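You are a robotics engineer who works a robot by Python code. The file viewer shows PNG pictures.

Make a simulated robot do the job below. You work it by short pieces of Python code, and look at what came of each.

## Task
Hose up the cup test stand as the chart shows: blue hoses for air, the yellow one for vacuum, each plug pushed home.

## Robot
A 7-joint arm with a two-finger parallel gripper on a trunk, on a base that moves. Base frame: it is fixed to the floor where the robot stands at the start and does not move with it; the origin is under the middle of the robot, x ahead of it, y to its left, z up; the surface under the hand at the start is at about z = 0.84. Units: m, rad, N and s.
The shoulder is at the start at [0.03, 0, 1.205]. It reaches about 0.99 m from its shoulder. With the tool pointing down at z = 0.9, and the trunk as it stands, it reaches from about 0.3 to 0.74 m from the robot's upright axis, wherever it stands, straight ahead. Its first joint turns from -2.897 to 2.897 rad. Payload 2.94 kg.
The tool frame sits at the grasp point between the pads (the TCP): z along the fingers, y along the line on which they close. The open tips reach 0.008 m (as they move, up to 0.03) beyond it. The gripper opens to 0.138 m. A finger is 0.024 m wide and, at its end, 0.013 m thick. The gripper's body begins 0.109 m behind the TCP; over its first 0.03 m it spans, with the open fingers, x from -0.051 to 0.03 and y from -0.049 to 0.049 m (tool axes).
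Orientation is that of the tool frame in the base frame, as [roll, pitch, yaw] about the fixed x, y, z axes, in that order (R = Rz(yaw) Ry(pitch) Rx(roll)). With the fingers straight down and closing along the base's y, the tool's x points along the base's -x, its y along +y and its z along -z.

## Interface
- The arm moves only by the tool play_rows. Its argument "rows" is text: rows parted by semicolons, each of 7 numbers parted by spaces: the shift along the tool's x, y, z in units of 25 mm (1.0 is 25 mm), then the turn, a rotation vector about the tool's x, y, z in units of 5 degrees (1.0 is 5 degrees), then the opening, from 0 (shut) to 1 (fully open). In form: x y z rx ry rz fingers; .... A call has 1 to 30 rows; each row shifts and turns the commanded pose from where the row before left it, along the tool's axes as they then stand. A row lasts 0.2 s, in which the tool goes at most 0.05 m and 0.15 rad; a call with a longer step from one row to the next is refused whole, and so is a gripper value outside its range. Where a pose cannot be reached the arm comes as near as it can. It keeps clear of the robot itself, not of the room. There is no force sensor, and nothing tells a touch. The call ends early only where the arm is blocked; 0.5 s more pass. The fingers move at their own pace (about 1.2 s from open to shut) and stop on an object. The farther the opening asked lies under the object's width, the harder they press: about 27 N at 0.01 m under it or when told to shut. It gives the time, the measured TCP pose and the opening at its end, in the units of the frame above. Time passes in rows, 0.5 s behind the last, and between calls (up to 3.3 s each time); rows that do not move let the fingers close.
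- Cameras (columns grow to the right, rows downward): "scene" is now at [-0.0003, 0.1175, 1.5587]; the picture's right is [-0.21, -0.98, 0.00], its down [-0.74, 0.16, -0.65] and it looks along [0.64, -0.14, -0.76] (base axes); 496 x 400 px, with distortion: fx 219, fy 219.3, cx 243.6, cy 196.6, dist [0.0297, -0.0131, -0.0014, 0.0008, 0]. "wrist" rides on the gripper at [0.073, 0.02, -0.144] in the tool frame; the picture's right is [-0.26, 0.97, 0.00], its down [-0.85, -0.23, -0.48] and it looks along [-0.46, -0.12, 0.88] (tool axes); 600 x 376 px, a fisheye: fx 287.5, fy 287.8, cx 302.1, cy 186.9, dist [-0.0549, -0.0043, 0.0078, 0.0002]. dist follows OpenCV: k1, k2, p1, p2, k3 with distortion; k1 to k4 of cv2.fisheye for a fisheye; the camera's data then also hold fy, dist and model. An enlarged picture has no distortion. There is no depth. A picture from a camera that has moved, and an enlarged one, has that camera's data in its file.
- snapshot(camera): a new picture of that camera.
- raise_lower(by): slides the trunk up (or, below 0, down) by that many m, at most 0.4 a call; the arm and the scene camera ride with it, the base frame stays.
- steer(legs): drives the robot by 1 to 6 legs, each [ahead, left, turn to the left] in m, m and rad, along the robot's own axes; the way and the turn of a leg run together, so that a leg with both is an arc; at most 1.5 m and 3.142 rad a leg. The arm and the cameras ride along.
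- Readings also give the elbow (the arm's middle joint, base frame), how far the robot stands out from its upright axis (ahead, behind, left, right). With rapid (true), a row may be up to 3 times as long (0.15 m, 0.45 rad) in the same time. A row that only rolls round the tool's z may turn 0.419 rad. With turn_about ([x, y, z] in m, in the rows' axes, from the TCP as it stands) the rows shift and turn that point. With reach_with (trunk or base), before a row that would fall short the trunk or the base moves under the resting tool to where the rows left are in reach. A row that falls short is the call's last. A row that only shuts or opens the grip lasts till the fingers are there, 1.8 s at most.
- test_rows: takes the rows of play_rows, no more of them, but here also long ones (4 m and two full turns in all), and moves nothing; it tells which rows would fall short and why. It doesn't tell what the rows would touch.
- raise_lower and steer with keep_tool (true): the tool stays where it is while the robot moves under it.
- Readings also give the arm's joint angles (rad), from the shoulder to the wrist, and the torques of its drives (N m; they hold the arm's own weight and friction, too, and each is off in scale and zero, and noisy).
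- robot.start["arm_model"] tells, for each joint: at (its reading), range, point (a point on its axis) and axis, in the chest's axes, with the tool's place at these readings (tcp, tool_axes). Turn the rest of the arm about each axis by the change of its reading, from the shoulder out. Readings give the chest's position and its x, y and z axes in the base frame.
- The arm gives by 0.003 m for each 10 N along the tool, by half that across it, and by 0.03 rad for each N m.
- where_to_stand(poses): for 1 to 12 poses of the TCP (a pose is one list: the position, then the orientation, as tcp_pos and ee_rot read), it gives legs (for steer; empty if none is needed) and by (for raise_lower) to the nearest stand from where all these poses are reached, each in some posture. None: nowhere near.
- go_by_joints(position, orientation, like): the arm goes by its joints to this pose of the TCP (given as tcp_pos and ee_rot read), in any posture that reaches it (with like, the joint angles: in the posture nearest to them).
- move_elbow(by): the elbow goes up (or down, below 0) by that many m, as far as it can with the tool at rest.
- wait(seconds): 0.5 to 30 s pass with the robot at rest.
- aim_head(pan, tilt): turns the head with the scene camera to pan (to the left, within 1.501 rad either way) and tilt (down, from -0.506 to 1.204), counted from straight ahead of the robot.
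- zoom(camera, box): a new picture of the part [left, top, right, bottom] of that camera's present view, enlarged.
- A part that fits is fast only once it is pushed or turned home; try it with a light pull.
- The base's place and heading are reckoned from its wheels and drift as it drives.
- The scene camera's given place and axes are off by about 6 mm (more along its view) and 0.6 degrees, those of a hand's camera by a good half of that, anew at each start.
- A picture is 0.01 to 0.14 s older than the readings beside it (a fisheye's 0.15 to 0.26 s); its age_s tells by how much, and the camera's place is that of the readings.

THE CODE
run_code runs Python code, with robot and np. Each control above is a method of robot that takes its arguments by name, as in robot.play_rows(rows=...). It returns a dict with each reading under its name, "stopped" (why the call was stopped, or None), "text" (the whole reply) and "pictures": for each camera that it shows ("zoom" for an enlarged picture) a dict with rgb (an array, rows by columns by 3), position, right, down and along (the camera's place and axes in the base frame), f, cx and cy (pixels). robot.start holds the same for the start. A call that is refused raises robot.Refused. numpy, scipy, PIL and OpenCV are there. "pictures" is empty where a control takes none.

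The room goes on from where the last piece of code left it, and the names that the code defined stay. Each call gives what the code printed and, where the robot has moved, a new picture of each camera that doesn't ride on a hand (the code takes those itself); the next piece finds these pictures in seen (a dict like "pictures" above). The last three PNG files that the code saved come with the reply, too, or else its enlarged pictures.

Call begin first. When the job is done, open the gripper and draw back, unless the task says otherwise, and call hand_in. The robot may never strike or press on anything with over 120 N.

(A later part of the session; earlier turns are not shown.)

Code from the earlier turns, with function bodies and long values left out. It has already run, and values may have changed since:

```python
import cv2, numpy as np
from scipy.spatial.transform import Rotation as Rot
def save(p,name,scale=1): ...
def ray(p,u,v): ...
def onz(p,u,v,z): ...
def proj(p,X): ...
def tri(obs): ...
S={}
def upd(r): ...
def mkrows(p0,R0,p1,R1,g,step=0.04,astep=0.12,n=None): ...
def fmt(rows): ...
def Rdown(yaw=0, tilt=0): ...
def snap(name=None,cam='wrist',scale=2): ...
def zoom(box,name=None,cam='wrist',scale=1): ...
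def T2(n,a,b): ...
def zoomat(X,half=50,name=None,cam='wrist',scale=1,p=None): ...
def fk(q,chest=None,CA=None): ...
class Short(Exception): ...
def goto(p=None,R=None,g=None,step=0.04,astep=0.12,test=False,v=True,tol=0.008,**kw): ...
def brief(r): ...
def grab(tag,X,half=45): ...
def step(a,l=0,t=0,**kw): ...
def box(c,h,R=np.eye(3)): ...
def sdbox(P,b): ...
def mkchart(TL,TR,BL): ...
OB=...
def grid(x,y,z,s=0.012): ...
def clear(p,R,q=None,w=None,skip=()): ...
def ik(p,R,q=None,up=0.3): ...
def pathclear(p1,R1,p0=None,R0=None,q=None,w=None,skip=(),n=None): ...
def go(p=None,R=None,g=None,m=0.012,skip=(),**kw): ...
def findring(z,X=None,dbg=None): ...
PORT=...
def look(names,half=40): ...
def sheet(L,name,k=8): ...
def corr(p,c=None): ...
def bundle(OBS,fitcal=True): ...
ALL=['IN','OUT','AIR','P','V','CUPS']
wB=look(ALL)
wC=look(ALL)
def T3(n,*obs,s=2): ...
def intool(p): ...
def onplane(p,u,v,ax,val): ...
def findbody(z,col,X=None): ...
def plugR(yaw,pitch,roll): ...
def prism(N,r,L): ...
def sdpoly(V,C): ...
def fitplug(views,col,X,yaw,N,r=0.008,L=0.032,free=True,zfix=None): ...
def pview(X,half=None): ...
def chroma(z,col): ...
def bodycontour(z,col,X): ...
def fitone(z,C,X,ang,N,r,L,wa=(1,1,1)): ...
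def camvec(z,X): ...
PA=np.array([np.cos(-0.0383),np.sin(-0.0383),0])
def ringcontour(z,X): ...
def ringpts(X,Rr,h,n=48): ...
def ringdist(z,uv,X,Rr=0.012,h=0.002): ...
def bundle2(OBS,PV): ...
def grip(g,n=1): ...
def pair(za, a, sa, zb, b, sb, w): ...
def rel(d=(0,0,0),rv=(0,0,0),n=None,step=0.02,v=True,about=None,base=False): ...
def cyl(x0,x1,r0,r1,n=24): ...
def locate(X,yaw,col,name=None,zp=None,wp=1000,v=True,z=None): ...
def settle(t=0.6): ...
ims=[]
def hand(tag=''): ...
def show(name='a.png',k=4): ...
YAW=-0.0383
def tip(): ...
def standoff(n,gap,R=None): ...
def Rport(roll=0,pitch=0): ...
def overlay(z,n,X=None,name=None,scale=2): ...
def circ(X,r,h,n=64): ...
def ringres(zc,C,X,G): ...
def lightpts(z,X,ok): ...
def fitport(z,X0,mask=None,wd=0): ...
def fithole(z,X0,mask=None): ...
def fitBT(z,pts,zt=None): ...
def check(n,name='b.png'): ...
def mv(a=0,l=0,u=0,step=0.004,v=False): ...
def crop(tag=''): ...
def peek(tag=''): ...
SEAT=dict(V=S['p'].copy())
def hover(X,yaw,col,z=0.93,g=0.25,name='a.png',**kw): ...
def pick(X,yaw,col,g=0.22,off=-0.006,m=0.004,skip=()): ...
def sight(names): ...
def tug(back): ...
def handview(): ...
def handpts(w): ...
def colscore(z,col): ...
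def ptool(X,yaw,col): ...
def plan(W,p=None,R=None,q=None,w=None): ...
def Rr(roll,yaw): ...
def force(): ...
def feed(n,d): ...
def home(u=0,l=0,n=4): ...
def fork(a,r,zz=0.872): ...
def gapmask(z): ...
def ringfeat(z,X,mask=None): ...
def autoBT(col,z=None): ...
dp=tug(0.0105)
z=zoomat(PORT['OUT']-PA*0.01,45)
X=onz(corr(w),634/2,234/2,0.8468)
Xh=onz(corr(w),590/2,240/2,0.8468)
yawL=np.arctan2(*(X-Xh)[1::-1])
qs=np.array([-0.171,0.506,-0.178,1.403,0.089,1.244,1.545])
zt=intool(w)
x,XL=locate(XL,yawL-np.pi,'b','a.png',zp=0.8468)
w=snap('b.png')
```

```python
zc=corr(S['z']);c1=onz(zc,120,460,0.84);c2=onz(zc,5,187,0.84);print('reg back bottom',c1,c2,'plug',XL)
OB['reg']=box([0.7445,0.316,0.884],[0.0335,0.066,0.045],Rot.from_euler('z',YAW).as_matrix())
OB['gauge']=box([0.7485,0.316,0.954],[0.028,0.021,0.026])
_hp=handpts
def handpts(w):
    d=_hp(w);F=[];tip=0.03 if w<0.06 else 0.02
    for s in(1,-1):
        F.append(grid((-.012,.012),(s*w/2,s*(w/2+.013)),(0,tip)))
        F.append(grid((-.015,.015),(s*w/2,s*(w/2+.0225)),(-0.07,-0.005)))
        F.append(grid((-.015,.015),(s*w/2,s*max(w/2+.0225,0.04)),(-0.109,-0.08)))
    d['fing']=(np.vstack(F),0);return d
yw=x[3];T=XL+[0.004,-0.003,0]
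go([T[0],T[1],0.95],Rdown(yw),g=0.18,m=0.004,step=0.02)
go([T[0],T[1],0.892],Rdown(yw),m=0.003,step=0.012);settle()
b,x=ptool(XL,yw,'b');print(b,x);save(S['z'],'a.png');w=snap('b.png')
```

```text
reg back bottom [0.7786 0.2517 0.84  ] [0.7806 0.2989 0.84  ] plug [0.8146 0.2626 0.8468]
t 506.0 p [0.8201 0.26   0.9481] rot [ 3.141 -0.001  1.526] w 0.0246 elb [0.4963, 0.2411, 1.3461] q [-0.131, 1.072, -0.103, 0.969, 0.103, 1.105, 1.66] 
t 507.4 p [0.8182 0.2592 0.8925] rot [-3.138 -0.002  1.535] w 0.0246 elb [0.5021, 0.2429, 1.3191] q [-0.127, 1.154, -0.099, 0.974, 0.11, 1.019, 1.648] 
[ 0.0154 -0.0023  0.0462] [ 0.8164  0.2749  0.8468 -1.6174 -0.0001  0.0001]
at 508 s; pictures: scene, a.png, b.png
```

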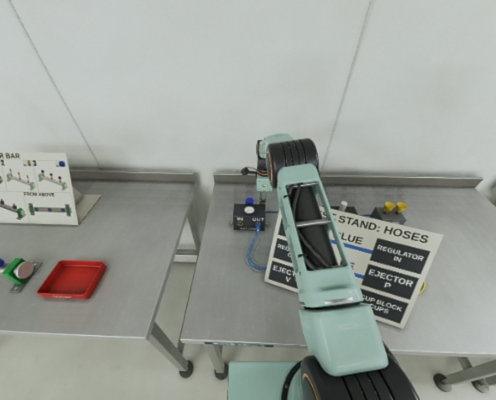

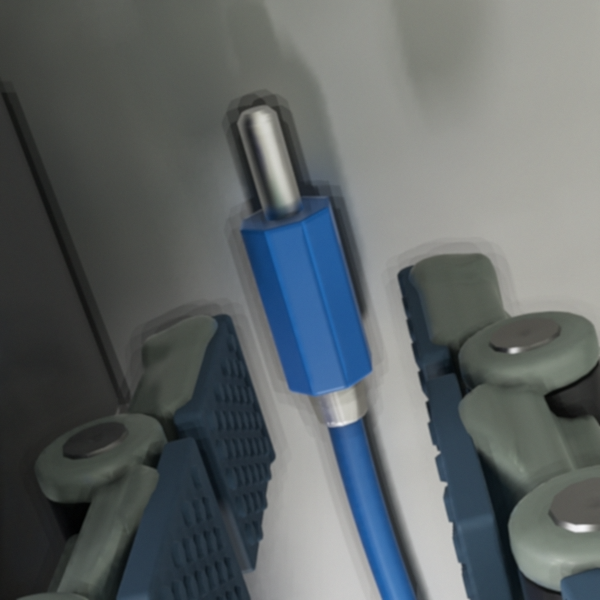

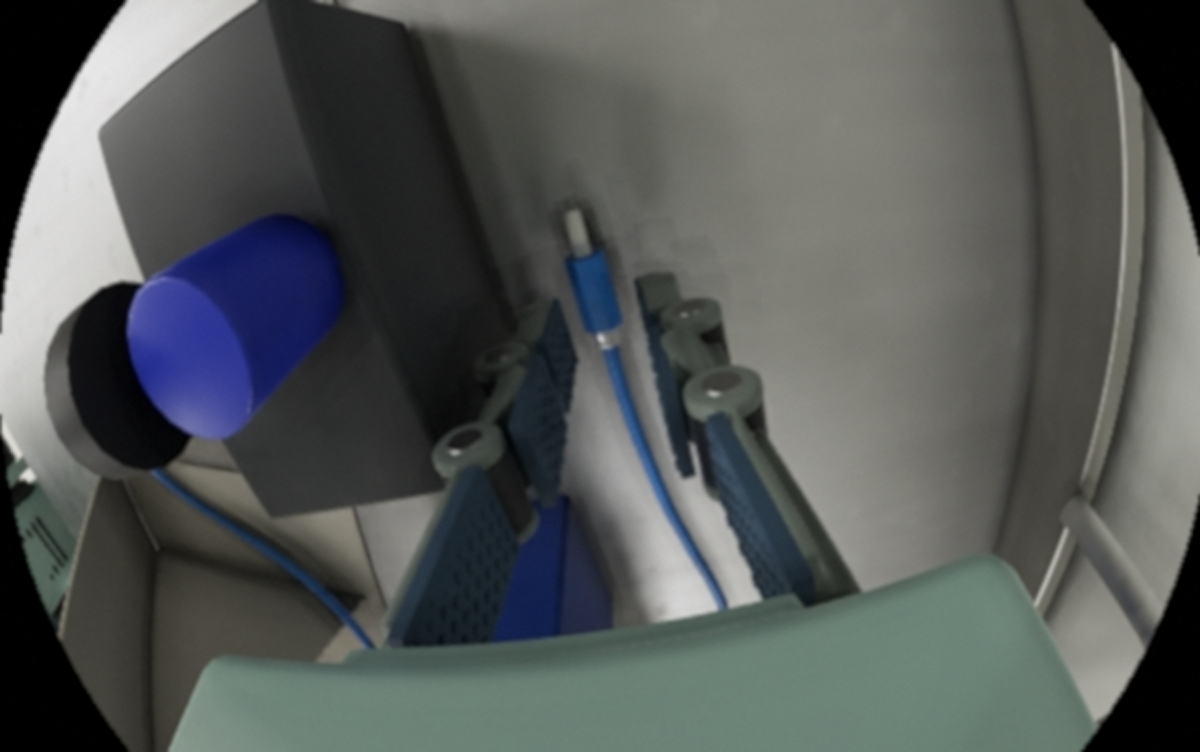

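```python
def colscore(z,col):
    im=z['rgb'].astype(float);R_,G_,B_=im[...,0],im[...,1],im[...,2]
    if col=='y': return ((R_+G_)/2-B_)/(im.sum(2)+30)
    m=(((B_-R_)>0.60*B_)&(B_-R_>60)|((B_-R_)>0.5*B_)&(B_-R_>95))&((G_-R_)>0.3*(B_-R_))
    return 0.3*cv2.morphologyEx(m.astype(np.uint8),cv2.MORPH_CLOSE,np.ones((5,5),np.uint8))
print(onz(corr(S['z']),307,296,0.8468))
b,x=ptool(XL,yw,'b');print(b,x)
assert abs(b[0])<0.008 and abs(b[1])<0.005
rel(b-[0.002,-0.0022,0.0225],step=0.006,v=False);settle();brief(S['r']);hand('down')
grip(0.125);grip(0.085);grip(0.055);settle();hand('grip')
rel([0,0.002,-0.006],step=0.003,v=False);rel([0,0.003,-0.01],step=0.006,v=False);settle();hand('up');show('a.png');brief(S['r'])
```

```text
[0.8159 0.2641 0.8468]
[ 0.004  -0.0024  0.0462] [ 0.8159  0.2635  0.8468 -1.6126  0.      0.032 ]
t 509.9 p [0.817  0.2614 0.8696] rot [-3.139 -0.002  1.535] w 0.0246 elb [0.5063, 0.2465, 1.3089] q [-0.133, 1.189, -0.099, 0.97, 0.112, 0.986, 1.649] 
t 514.5 p [0.8235 0.26   0.8854] rot [-3.139 -0.002  1.535] w 0.014 elb [0.5031, 0.2432, 1.308] q [-0.129, 1.183, -0.103, 0.935, 0.112, 1.028, 1.649]
at 515 s; pictures: scene, a.png
```

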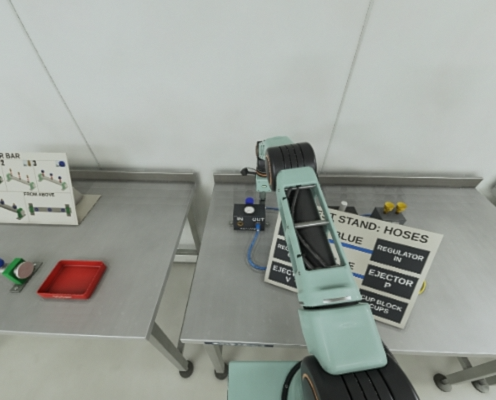

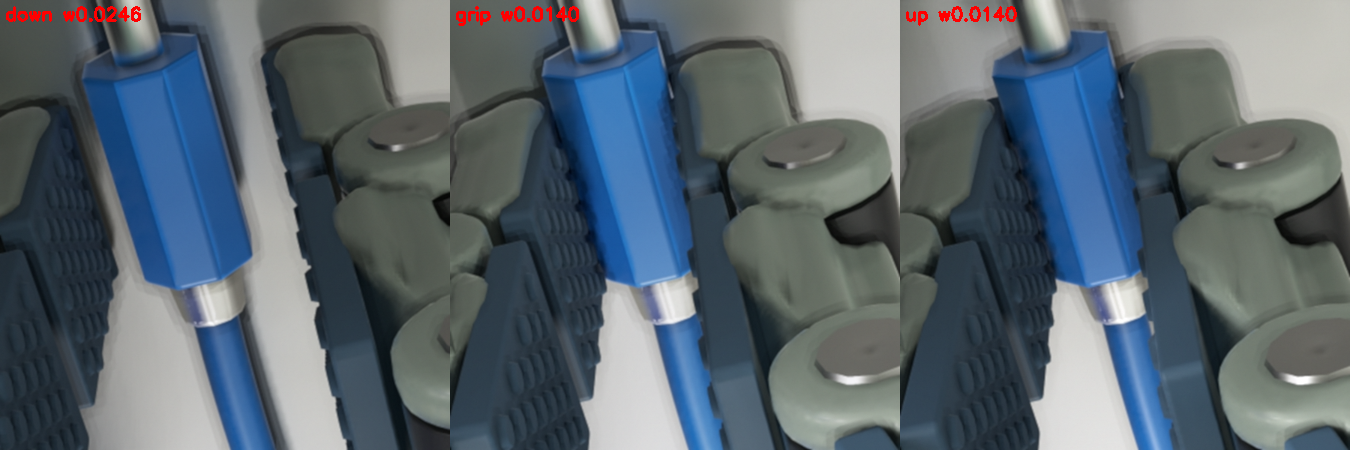

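```python
go([0.83,0.33,0.89],Rdown(-1.6),m=0.008,step=0.015)
go([0.822,0.415,0.89],Rdown(-1.3),m=0.008,step=0.015)
go([0.76,0.45,0.89],Rdown(-0.5),m=0.008,step=0.012,astep=0.08)
go([0.64,0.44,0.89],Rdown(0.1),step=0.015,astep=0.08);settle()
w=snap('a.png');z=zoom([190,160,330,300],'b.png',cam='scene',scale=1.5)
```

```text
t 516.0 p [0.8275 0.3304 0.8894] rot [-3.141  0.002  1.542] w 0.014 elb [0.5035, 0.2794, 1.2879] q [-0.23, 1.236, -0.11, 0.815, 0.113, 1.098, 1.752] 
t 517.7 p [0.825  0.4164 0.8892] rot [-3.138  0.002  1.842] w 0.014 elb [0.5016, 0.3172, 1.256] q [-0.328, 1.337, -0.066, 0.602, 0.068, 1.208, 1.597] 
t 520.1 p [0.759  0.4493 0.8906] rot [-3.141  0.003  2.636] w 0.014 elb [0.48, 0.3185, 1.3319] q [-0.342, 1.114, 0.099, 1.059, -0.11, 0.972, 0.962] 
t 522.3 p [0.6413 0.4404 0.8895] rot [ 3.137 -0.006 -3.035] w 0.014 elb [0.4409, 0.2972, 1.4166] q [-0.302, 0.859, 0.218, 1.627, -0.255, 0.686, 0.55]
at 523 s; pictures: scene, a.png, b.png
```

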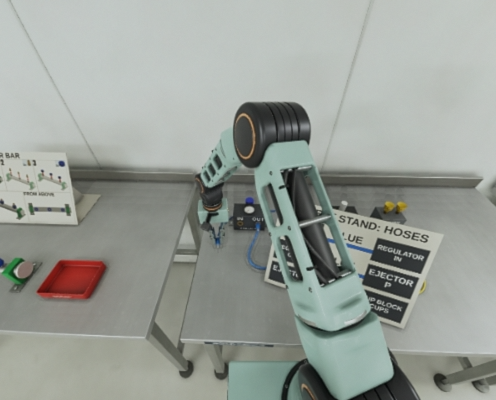

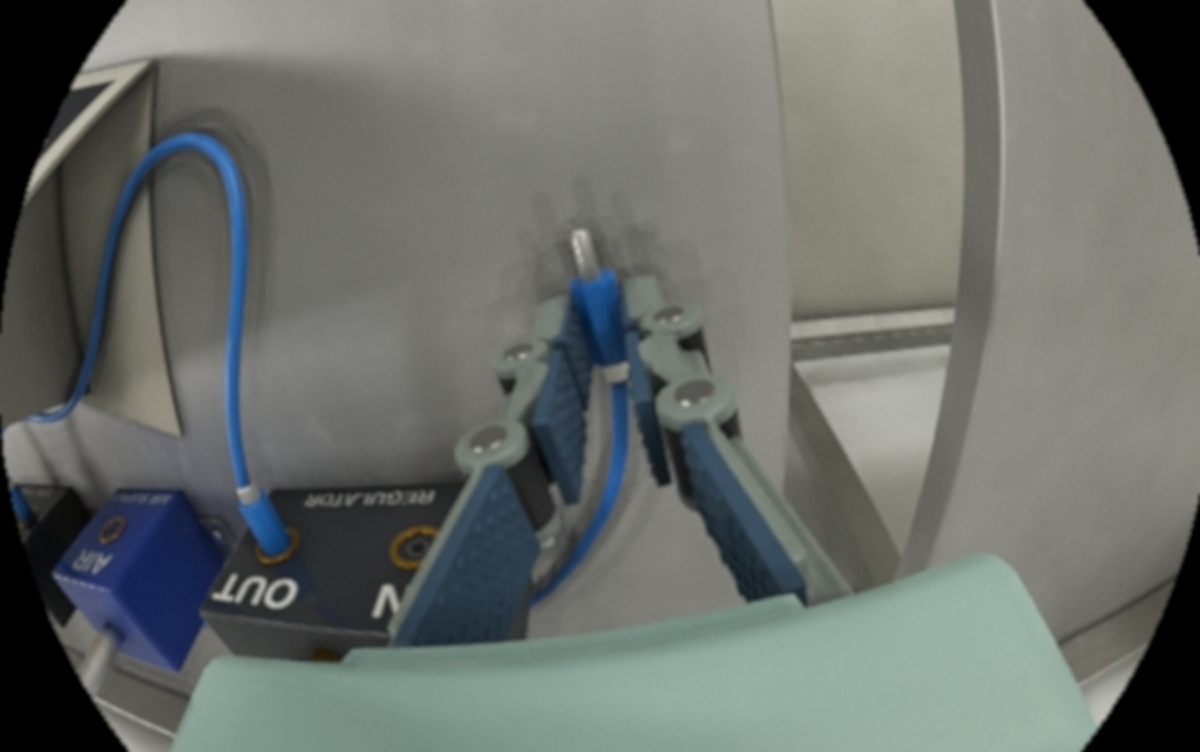

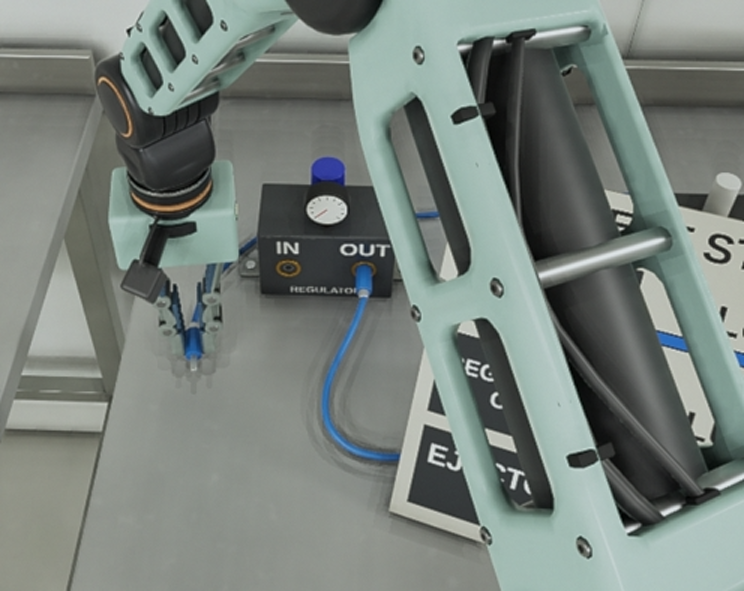

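```python
go([0.50,0.43,0.89],Rdown(0.25),step=0.015)
step(-0.012,-0.10,keep_tool=True);brief(S['r'])
go([0.42,0.385,0.89],Rdown(0.9),step=0.012,astep=0.08)
go([0.40,0.29,0.90],Rdown(1.5),step=0.012,astep=0.08);settle()
w=snap('a.png');z=zoom([140,165,280,305],'b.png',cam='scene',scale=1.5)
```

```text
t 525.6 p [0.4993 0.4306 0.8892] rot [-3.14   0.004 -2.902] w 0.014 elb [0.3807, 0.3073, 1.4712] q [-0.433, 0.648, 0.19, 2.11, -0.305, 0.405, 0.637] 
dt 2.9 [0.1244, 0.0979, 0.007] None
t 529.1 p [0.4994 0.4294 0.8901] rot [-3.139  0.006 -2.892] w 0.014 elb [0.3732, 0.2517, 1.4423] q [-0.586, 0.763, 0.216, 1.854, -0.297, 0.552, 0.757] 
t 531.3 p [0.4176 0.3822 0.8899] rot [-3.14   0.003 -2.25 ] w 0.014 elb [0.3544, 0.2278, 1.4696] q [-0.534, 0.646, 0.319, 2.164, -0.515, 0.4, 0.387] 
t 533.3 p [0.4011 0.2895 0.9   ] rot [ 3.135 -0.001 -1.641] w 0.014 elb [0.3558, 0.1639, 1.4944] q [-0.248, 0.543, 0.435, 2.405, -0.742, 0.321, -0.15]
at 534 s; pictures: scene, a.png, b.png
```

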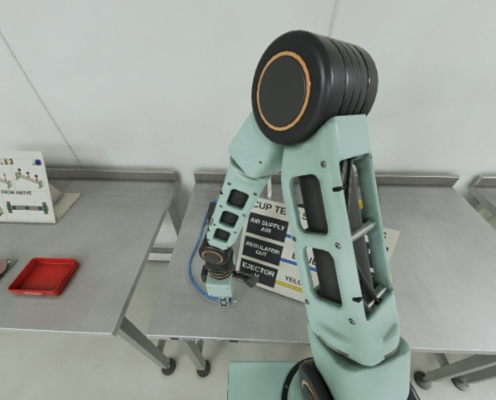

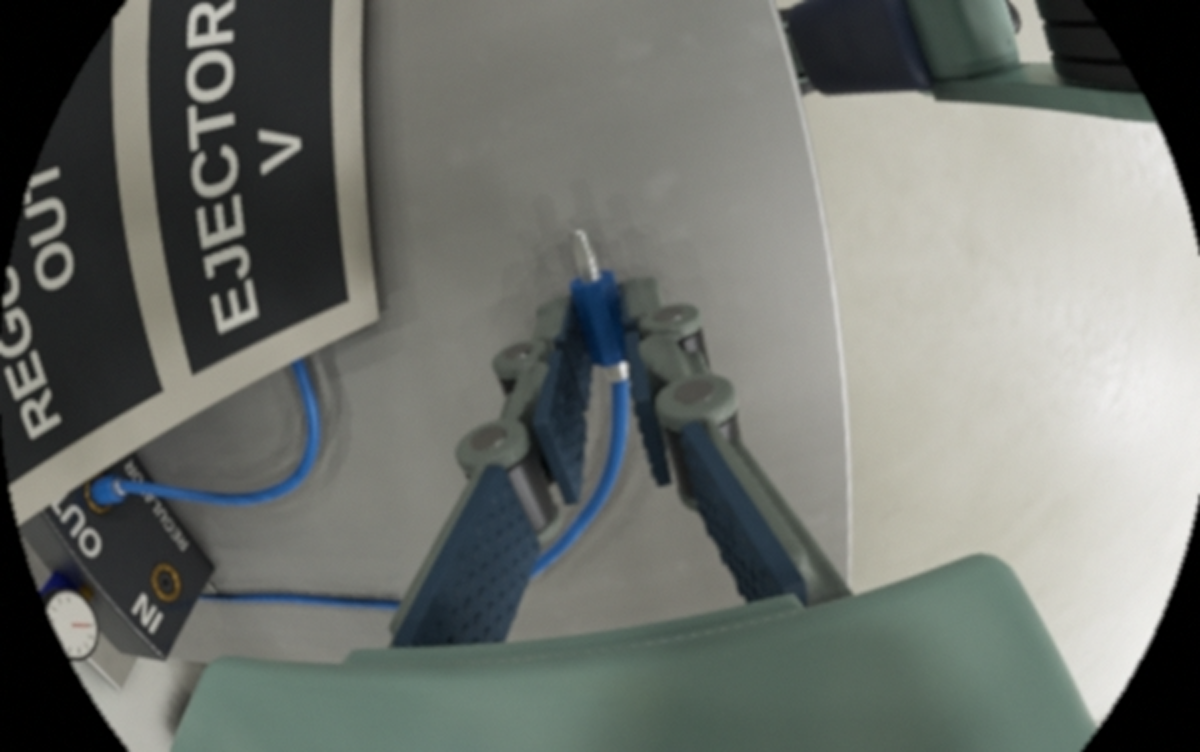

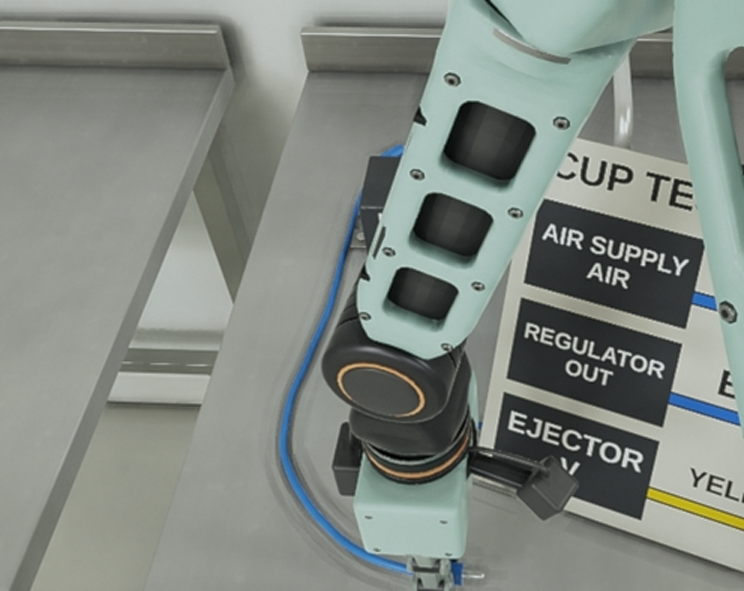

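```python
go([0.39,0.24,0.92],Rdown(1.5),step=0.012)
go([0.39,0.22,1.12],Rdown(1.5),step=0.012);settle()
w=snap('a.png');z=zoom([140,165,280,305],'b.png',cam='scene',scale=1.5)
```

```text
t 535.4 p [0.3907 0.2425 0.9204] rot [-3.138 -0.001 -1.649] w 0.014 elb [0.3267, 0.1312, 1.5168] q [-0.098, 0.426, 0.473, 2.531, -0.717, 0.295, -0.255] 
t 538.8 p [0.3895 0.2284 1.0292] rot [-3.14  -0.002 -1.638] w 0.014 elb [0.1858, 0.1138, 1.5643] q [-0.37, 0.014, 0.134, 2.499, -0.01, 0.627, -0.981] stopped in row 11: the arm was blocked (arm near the robot's body); the commanded pose is now the measured one
clock: 538.8
tcp_pos: [0.3895, 0.2284, 1.0292]
ee_rot: [-3.14, -0.002, -1.638]
gripper_width: 0.014
joint angles: [-0.37, 0.014, 0.134, 2.499, -0.01, 0.627, -0.981]
joint torques: [0.26, -7.04, -0.33, -4.19, 0.2, -0.04, -0.1]
elbow: [0.1858, 0.1138, 1.5643]
joints allow a turn about the tool's z of: [3.84, -1.92]
trunk travel left (down, up): [-0.424, 0.029]
robot x, y, heading: [0.1245, 0.0978, 0.007]
stands out: [0.322, 0.283, 0.283, 0.283]
chest position: [0.1213, 0.0954, 1.2043]
chest axes: [[1.0, 0.0095, 0.0003], [-0.0095, 1.0, 0.0001], [-0.0003, -0.0001, 1.0]]
head pan, tilt: [0.0, 0.75]
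stopped in row 11: the arm was blocked (arm near the robot's body); the commanded pose is now the measured one
Traceback (most recent call last):
  File "code95", line 3, in <module>
    go([0.39,0.22,1.12],Rdown(1.5),step=0.012);settle()
    ~~^^^^^^^^^^^^^^^^^^^^^^^^^^^^^^^^^^^^^^^^
  File "code17", line 63, in go
    return goto(p,R,g,**kw)
  File "code9", line 27, in goto
    print(r['text']);raise Short('%.4f %.3f'%(e,ea))
                     ^^^^^^^^^^^^^^^^^^^^^^^^^^^^^^^
Short: 0.0912 0.004
at 539 s; pictures: scene
```

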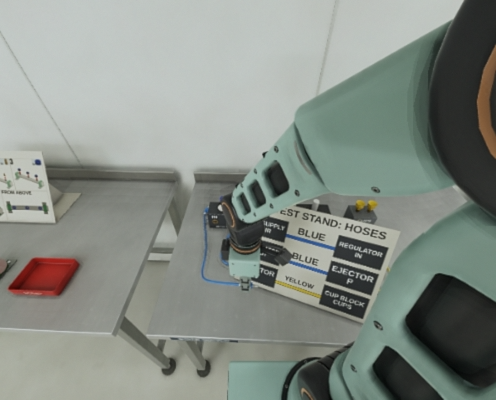

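```python
go([0.44,0.27,1.05],Rdown(1.5),step=0.012)
go([0.46,0.27,1.20],Rdown(1.5),step=0.012);settle()
w=snap('a.png');z=zoom([140,165,280,305],'b.png',cam='scene',scale=1.5)
```

```text
t 540.7 p [0.4395 0.2711 1.0488] rot [-3.14  -0.002 -1.638] w 0.014 elb [0.2213, 0.1333, 1.5593] q [-0.393, 0.119, 0.154, 2.288, -0.033, 0.735, -0.923] 
t 544.1 p [0.4599 0.2686 1.2023] rot [-3.136  0.004 -1.646] w 0.014 elb [0.1611, 0.1, 1.5665] q [-0.478, -0.063, 0.021, 1.993, 0.002, 1.204, -0.988]
at 545 s; pictures: scene, a.png, b.png
```

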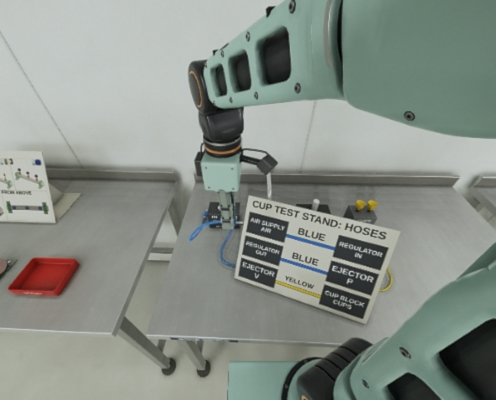

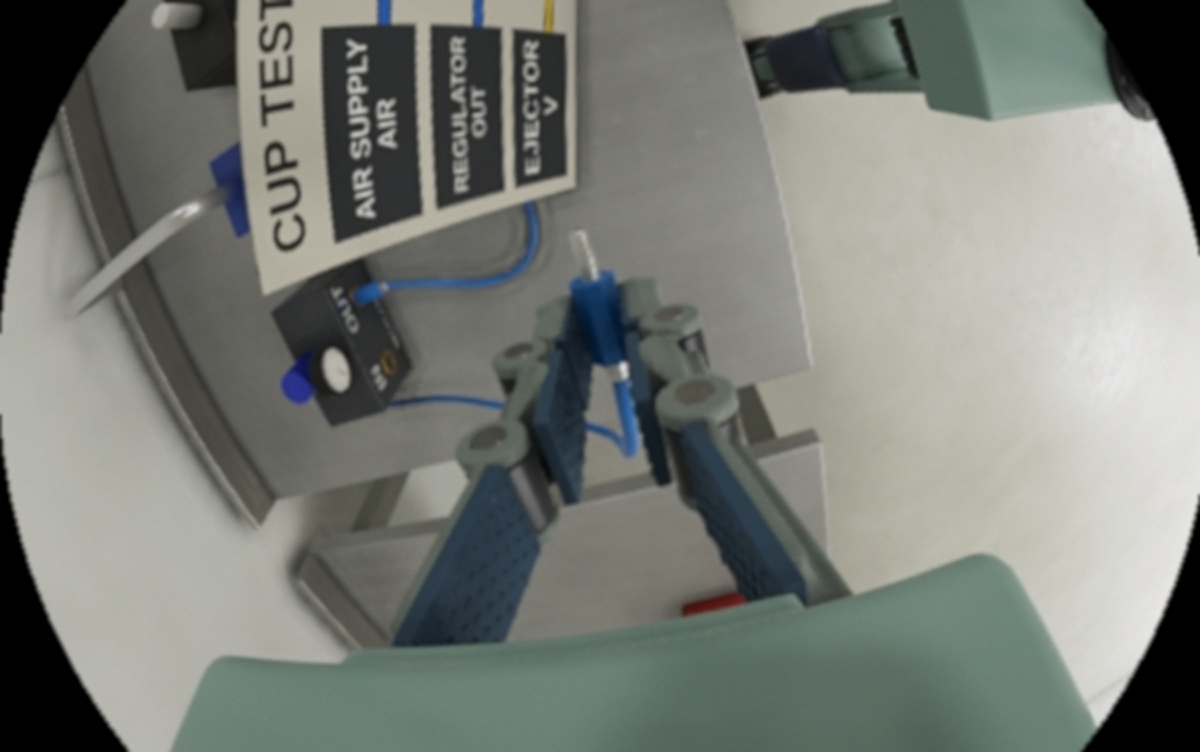

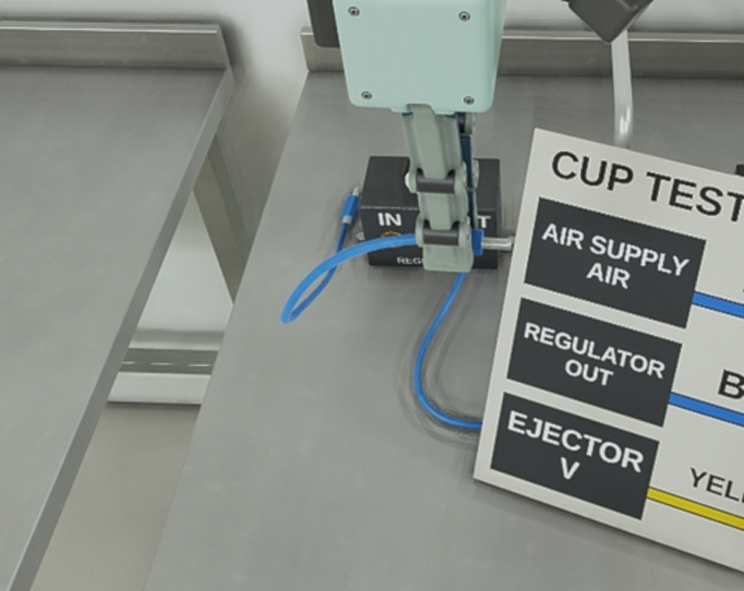

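```python
step(-0.09,0.0,keep_tool=True);brief(S['r'])
go([0.385,0.24,1.10],Rdown(1.5),step=0.012)
go([0.375,0.15,0.97],Rdown(1.55),step=0.012)
go([0.375,0.11,0.885],Rdown(1.65),step=0.012);settle()
w=snap('a.png');z=zoom([120,150,300,330],'b.png',cam='scene',scale=1.5)
```

```text
dt 2.3 [0.03, 0.0939, 0.007] None
t 547.6 p [0.4573 0.2677 1.2006] rot [-3.138  0.004 -1.646] w 0.014 elb [0.1447, 0.1327, 1.5569] q [-0.419, 0.159, -0.021, 1.74, 0.005, 1.237, -1.089] 
t 550.1 p [0.3853 0.2418 1.1012] rot [-3.136  0.004 -1.646] w 0.014 elb [0.1128, 0.12, 1.5603] q [-0.419, 0.066, -0.007, 2.162, 0.002, 0.906, -1.075] 
t 553.6 p [0.374  0.1479 0.9713] rot [ 3.141 -0.003 -1.594] w 0.014 elb [0.1903, 0.1247, 1.5406] q [-0.222, 0.279, -0.066, 2.402, 0.033, 0.463, -1.41] 
t 555.7 p [0.3761 0.1106 0.8841] rot [ 3.138 -0.004 -1.482] w 0.014 elb [0.2761, 0.1079, 1.4923] q [-0.051, 0.552, -0.009, 2.398, 0.0, 0.195, -1.604]
at 556 s; pictures: scene, a.png, b.png
```

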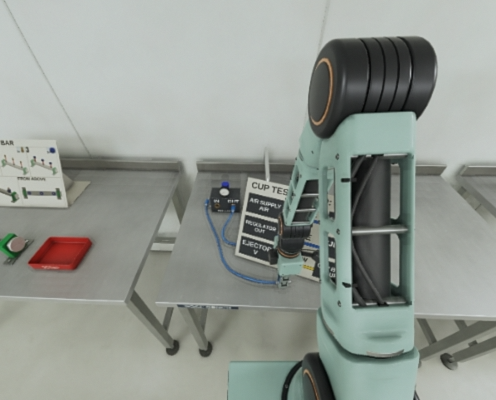

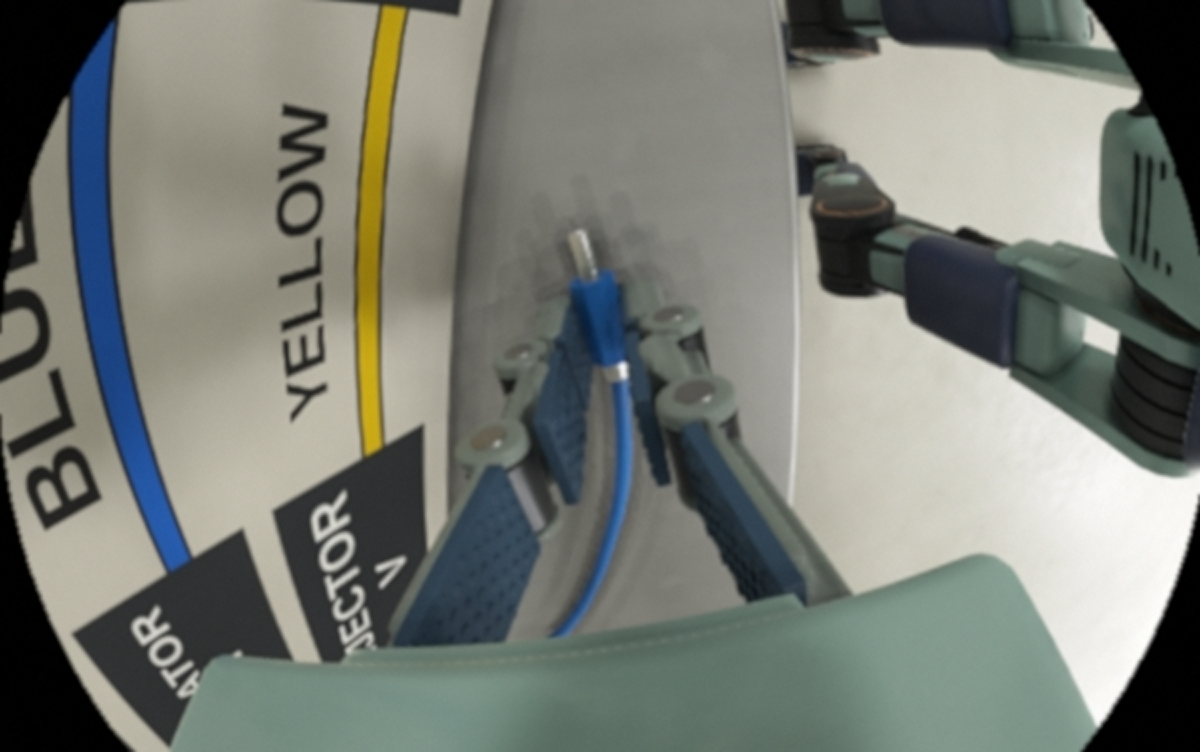

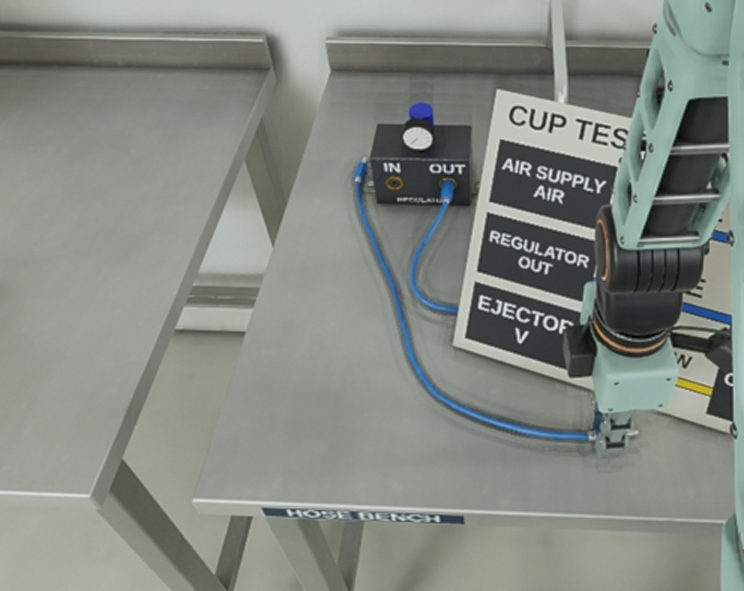

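```python
go([0.352,-0.02,0.885],Rdown(1.4),step=0.012,m=0.008);settle()
w=snap('a.png');z=zoom([120,150,300,330],'b.png',cam='scene',scale=1.5)
```

```text
t 559.1 p [ 0.3512 -0.0209  0.8831] rot [ 3.14   0.004 -1.746] w 0.014 elb [0.2614, 0.016, 1.493] q [0.394, 0.552, 0.01, 2.409, -0.012, 0.182, -1.761]
at 560 s; pictures: scene, a.png, b.png
```

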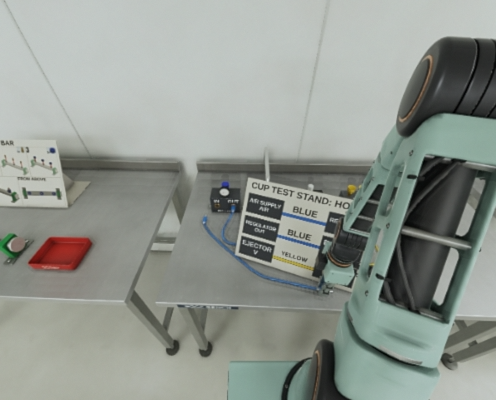

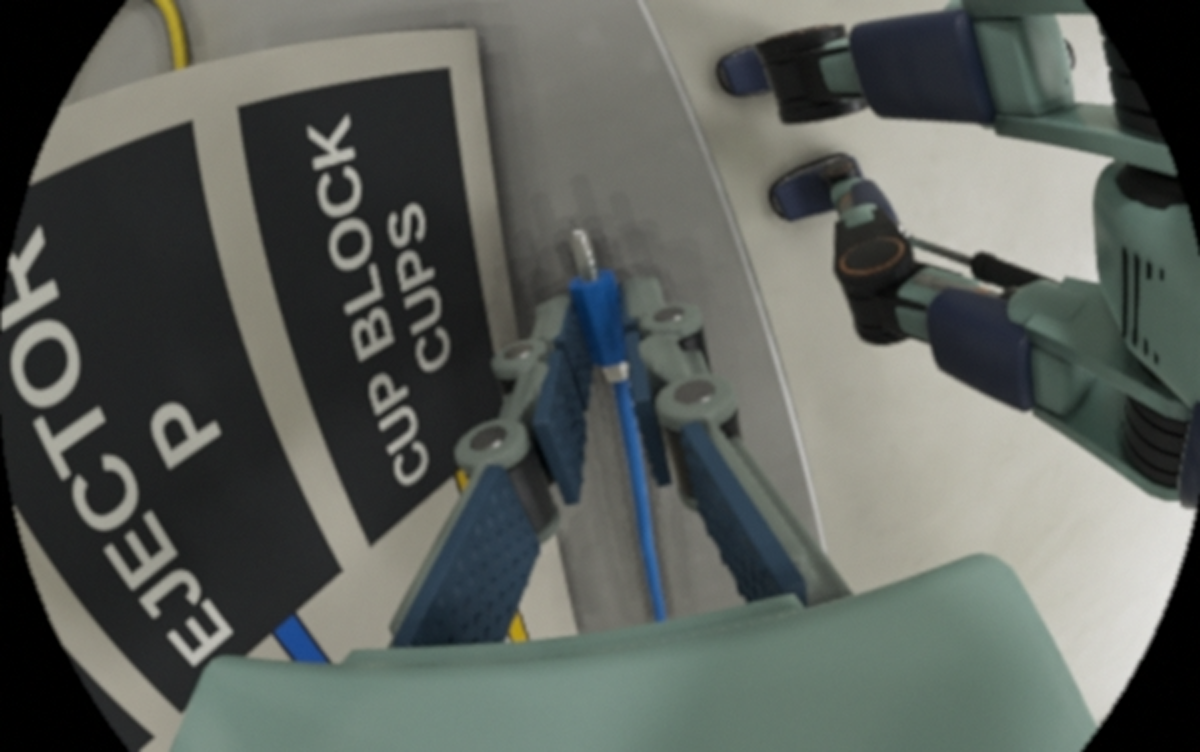

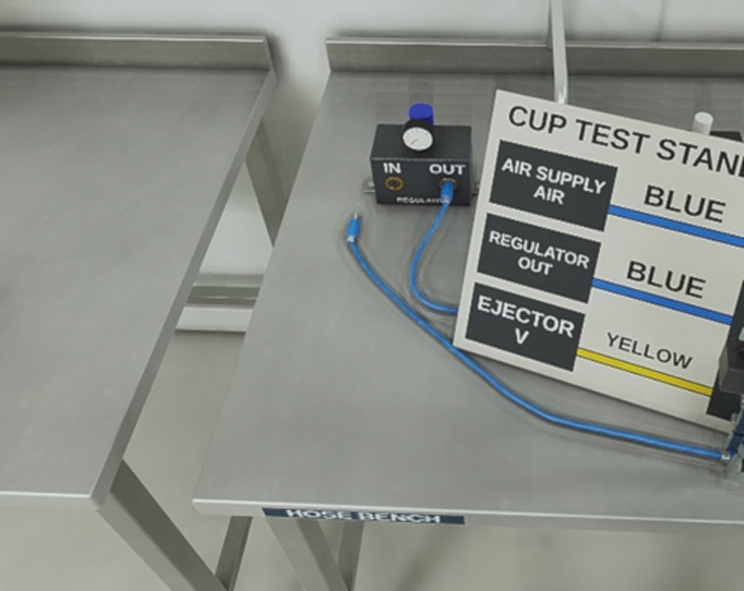

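```python
go([0.352,-0.02,0.872],Rdown(1.3),step=0.006,m=-0.001);settle()
grip(0.13);grip(0.19);settle()
go([0.352,-0.02,0.93],Rdown(1.3),step=0.015,m=-0.002);settle()
w=snap('a.png')
go([0.40,0.15,1.02],Rdown(0.8))
go([0.46,0.36,1.05],Rdown(0.3),g=0.4)
step(0.09,0.0)
go([0.64,0.41,0.96],Rdown(0.1));settle()
sight(['IN']);ims.clear()
w=snap('b.png')
```

```text
t 560.3 p [ 0.3519 -0.0197  0.8736] rot [ 3.14   0.003 -1.843] w 0.014 elb [0.2716, 0.0102, 1.4835] q [0.382, 0.586, -0.003, 2.403, 0.028, 0.154, -1.702] 
t 564.0 p [ 0.3507 -0.0185  0.9295] rot [ 3.141  0.003 -1.843] w 0.0258 elb [0.2213, 0.0375, 1.5224] q [0.333, 0.4, -0.056, 2.426, 0.079, 0.318, -1.751] 
t 566.0 p [0.4017 0.1482 1.0191] rot [-3.133 -0.006 -2.342] w 0.0258 elb [0.1615, 0.1236, 1.5531] q [-0.298, 0.209, -0.154, 2.286, 0.033, 0.648, -0.668] 
t 567.6 p [0.4607 0.3654 1.0489] rot [ 3.141 -0.003 -2.845] w 0.0551 elb [0.2087, 0.2106, 1.5118] q [-0.672, 0.457, -0.112, 1.791, 0.063, 0.899, 0.246] 
dt 1.3 [0.1183, 0.094, 0.013] None
t 570.7 p [0.6387 0.41   0.9607] rot [ 3.141 -0.001 -3.04 ] w 0.0551 elb [0.3795, 0.2668, 1.4202] q [-0.641, 0.836, -0.131, 1.405, 0.124, 0.909, 0.386] 
IN [0.7098 0.357  0.8865] vs map mm [-3.7  0.4  0. ]
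at 571 s; pictures: scene, a.png, b.png
```

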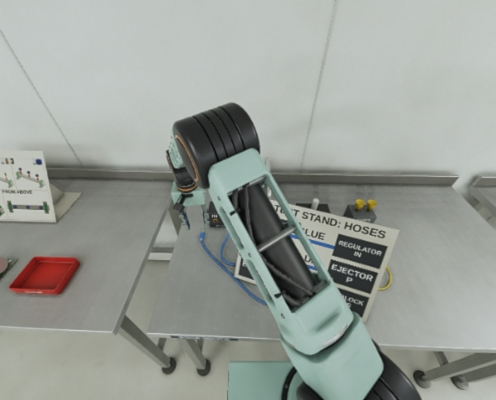

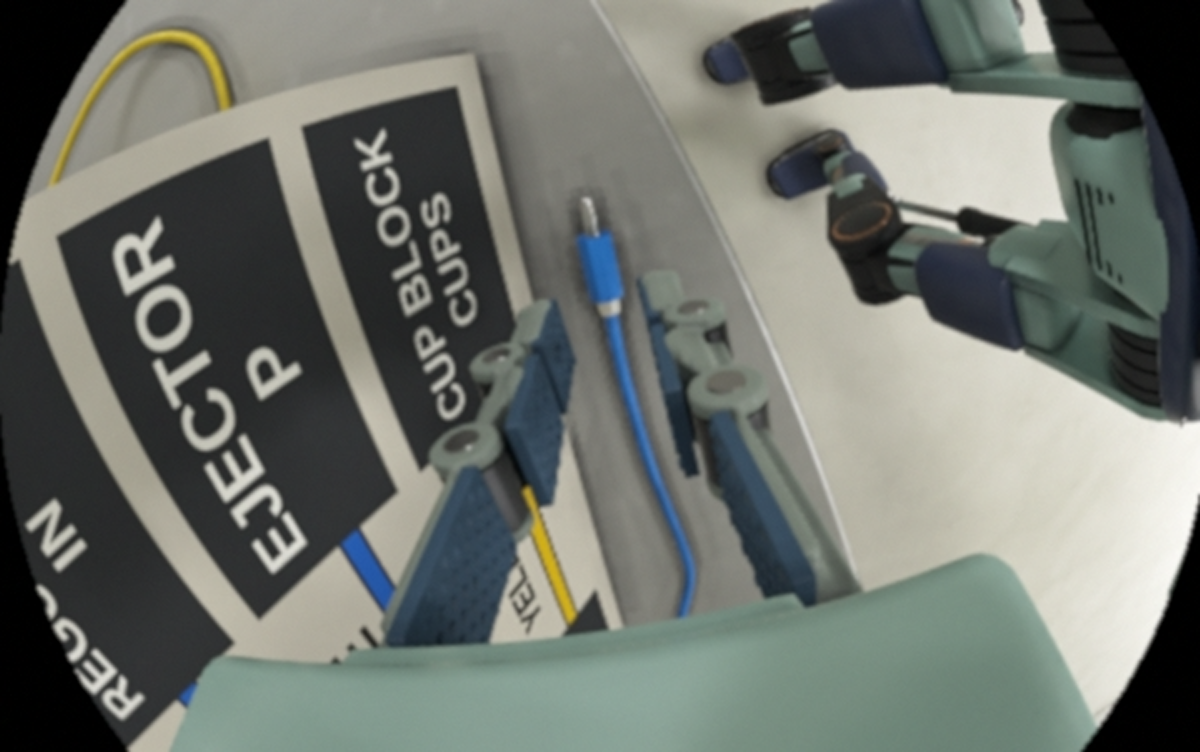

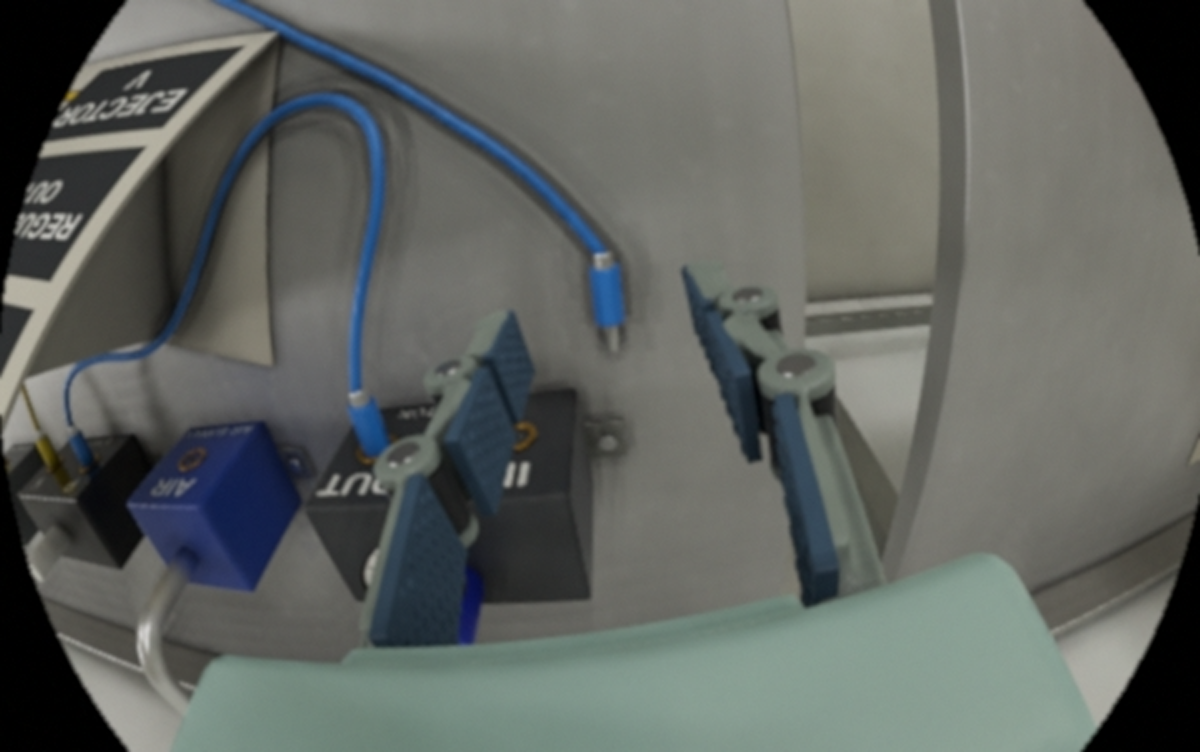

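```python
X=onz(corr(w),608/2,296/2,0.8468);print(X)
X,yaw=hover(X,-0.05,'b',z=0.92,name='b.png')
X=ptool(X,yaw,'b')[1][:3]
pick(X,yaw,'b');show('a.png')
BT=autoBT('b')
go([0.635,0.385,0.912],Rdown(YAW),step=0.01);settle()
o1=sight(['IN','AIR'])
go([0.62,0.365,0.912],Rdown(YAW),step=0.01);settle()
o2=sight(['IN','AIR']);show('c.png')
```

```text
[0.6624 0.4084 0.8468]
t 572.1 p [0.6565 0.407  0.9189] rot [ 3.141 -0.002  3.086] w 0.034 elb [0.3974, 0.2771, 1.3895] q [-0.634, 0.937, -0.157, 1.346, 0.166, 0.873, 0.499] 
plug [ 0.6622  0.408   0.8471 -0.0541  0.      0.0125] e 0.11 on table [0.6614 0.4083 0.8495] tool [-0.0058  0.0011  0.0722]
t 573.5 p [0.6567 0.4092 0.8871] rot [ 3.141 -0.001  3.088] w 0.03 elb [0.4063, 0.2827, 1.3712] q [-0.634, 1.0, -0.148, 1.33, 0.169, 0.824, 0.499] 
[-0.0058  0.0003  0.0406] [ 0.6625  0.4095  0.8468 -0.0557  0.      0.0103]
before grip [-0.0062 -0.0025  0.0219] [ 0.6631  0.4075  0.8468 -0.055   0.0001  0.0286] [0.6571 0.4103 0.8687]
t 580.0 p [0.6565 0.4103 0.8863] rot [ 3.141 -0.001  3.088] w 0.0139 elb [0.4025, 0.2855, 1.3712] q [-0.634, 1.002, -0.147, 1.326, 0.168, 0.827, 0.504] 
BT [-0.0051  0.0002] e 0.26 172
t 581.3 p [0.6336 0.3835 0.9118] rot [-3.135  0.002  3.095] w 0.0139 elb [0.3912, 0.2698, 1.4071] q [-0.63, 0.88, -0.152, 1.492, 0.155, 0.784, 0.476] 
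IN [0.7116 0.3552 0.8865] vs map mm [-1.8 -1.3  0. ]
AIR [0.7035 0.1379 0.8865] vs map mm [-1.6 -3.   0. ]
t 582.8 p [0.6225 0.3671 0.9127] rot [3.138 0.001 3.108] w 0.0139 elb [0.3864, 0.2578, 1.4214] q [-0.607, 0.833, -0.141, 1.588, 0.159, 0.728, 0.438] 
IN [0.7102 0.3559 0.8865] vs map mm [-3.2 -0.6  0. ]
AIR [0.7017 0.1403 0.8865] vs map mm [-3.4 -0.6  0. ]
at 583 s; pictures: scene, b.png, a.png, c.png
```

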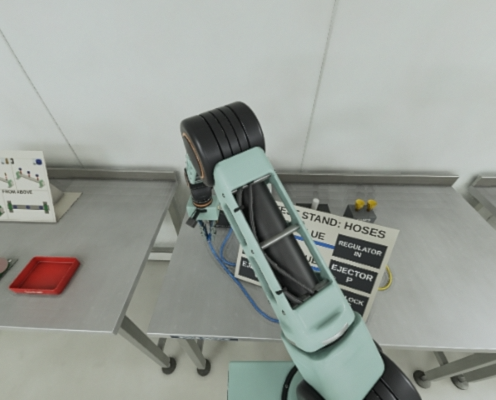

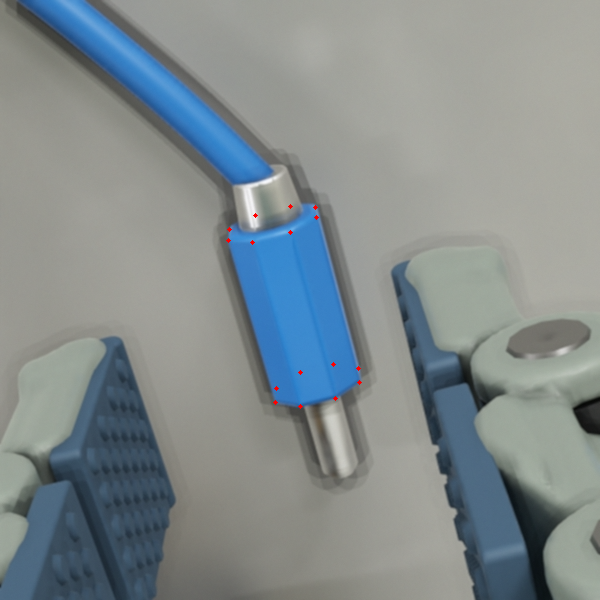

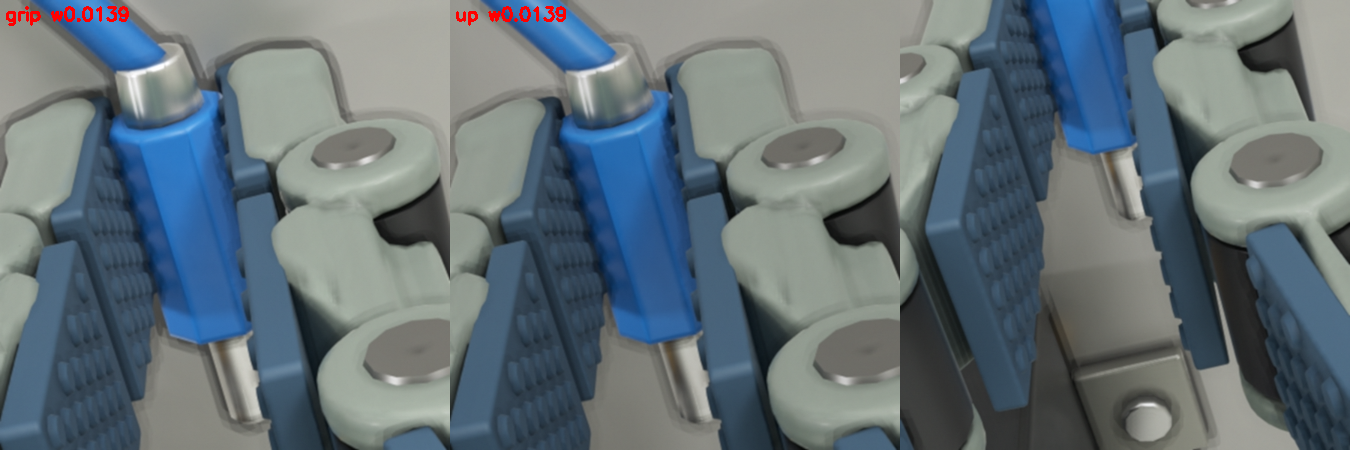

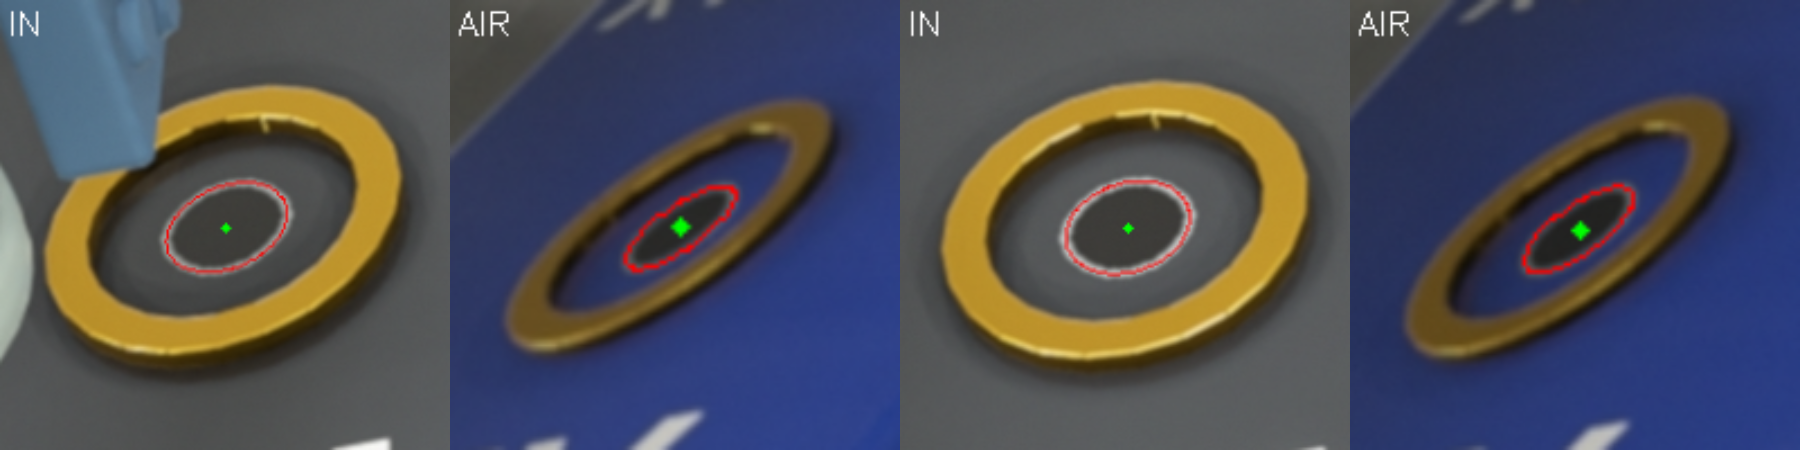

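```python
for n in ALL: PORT[n]=PORT[n]+[-0.0026,-0.001,0]
RI=Rport(0)
go(standoff('IN',0.013,RI),RI,step=0.008,m=0.01);settle()
BT=autoBT('b')
d=check('IN',None);crop('13')
mv(d[0]-0.005,0.8*d[1],0.7*d[2]);d=check('IN',None);crop('5')
show('b.png')
feed('IN',d)
```

```text
t 585.0 p [0.6619 0.3539 0.9074] rot [ 3.139 -0.001  3.107] w 0.0139 elb [0.4052, 0.2512, 1.4002] q [-0.548, 0.908, -0.14, 1.447, 0.155, 0.798, 0.398] 
BT [-0.0051  0.0002] e 0.25 173
IN hole [0.71   0.3556 0.8859] e 0.89 to go (along,left,up) mm [14.3  1.5  1.1] w 0.0139 tq [0.26, -20.15, -1.38, -5.49, 0.1, 0.0, -0.05]
IN hole [0.7101 0.3561 0.886 ] e 0.80 to go (along,left,up) mm [ 5.6 -0.6  0. ] w 0.0139 tq [0.25, -20.55, -1.23, -5.45, 0.13, 0.01, -0.04]
IN hole [0.7103 0.3563 0.8861] e 0.86 to go (along,left,up) mm [2.2 0.3 0.5] w 0.0139 tq [0.29, -20.85, -1.27, -5.53, 0.12, 0.02, -0.03]
IN hole [0.7109 0.3567 0.8864] e 0.73 to go (along,left,up) mm [0.8 0.1 0.4] w 0.0139 tq [0.33, -20.74, -1.36, -5.57, 0.11, 0.03, -0.04]
in0 p [0.677  0.3572 0.9093] rot [3.139, 0.002, 3.105] w 0.0139 tq [0.3, -20.79, -1.37, -5.74, 0.12, 0.02, -0.04]
   F [ 0.  -0.1  0.6]
in1 p [0.6783 0.3571 0.9077] rot [3.141, -0.005, 3.107] w 0.0139 tq [2.37, -21.55, -3.17, -7.58, -0.43, -1.26, -0.02]
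   F [ 5.1 -0.8 -0. ]
in2 p [0.6785 0.3571 0.9076] rot [-3.141, -0.007, 3.107] w 0.0139 tq [3.05, -22.12, -4.03, -9.13, -0.67, -2.17, -0.01]
   F [ 8.3 -0.5 -0.3]
resists
at 593 s; pictures: scene, b.png, a.png
```

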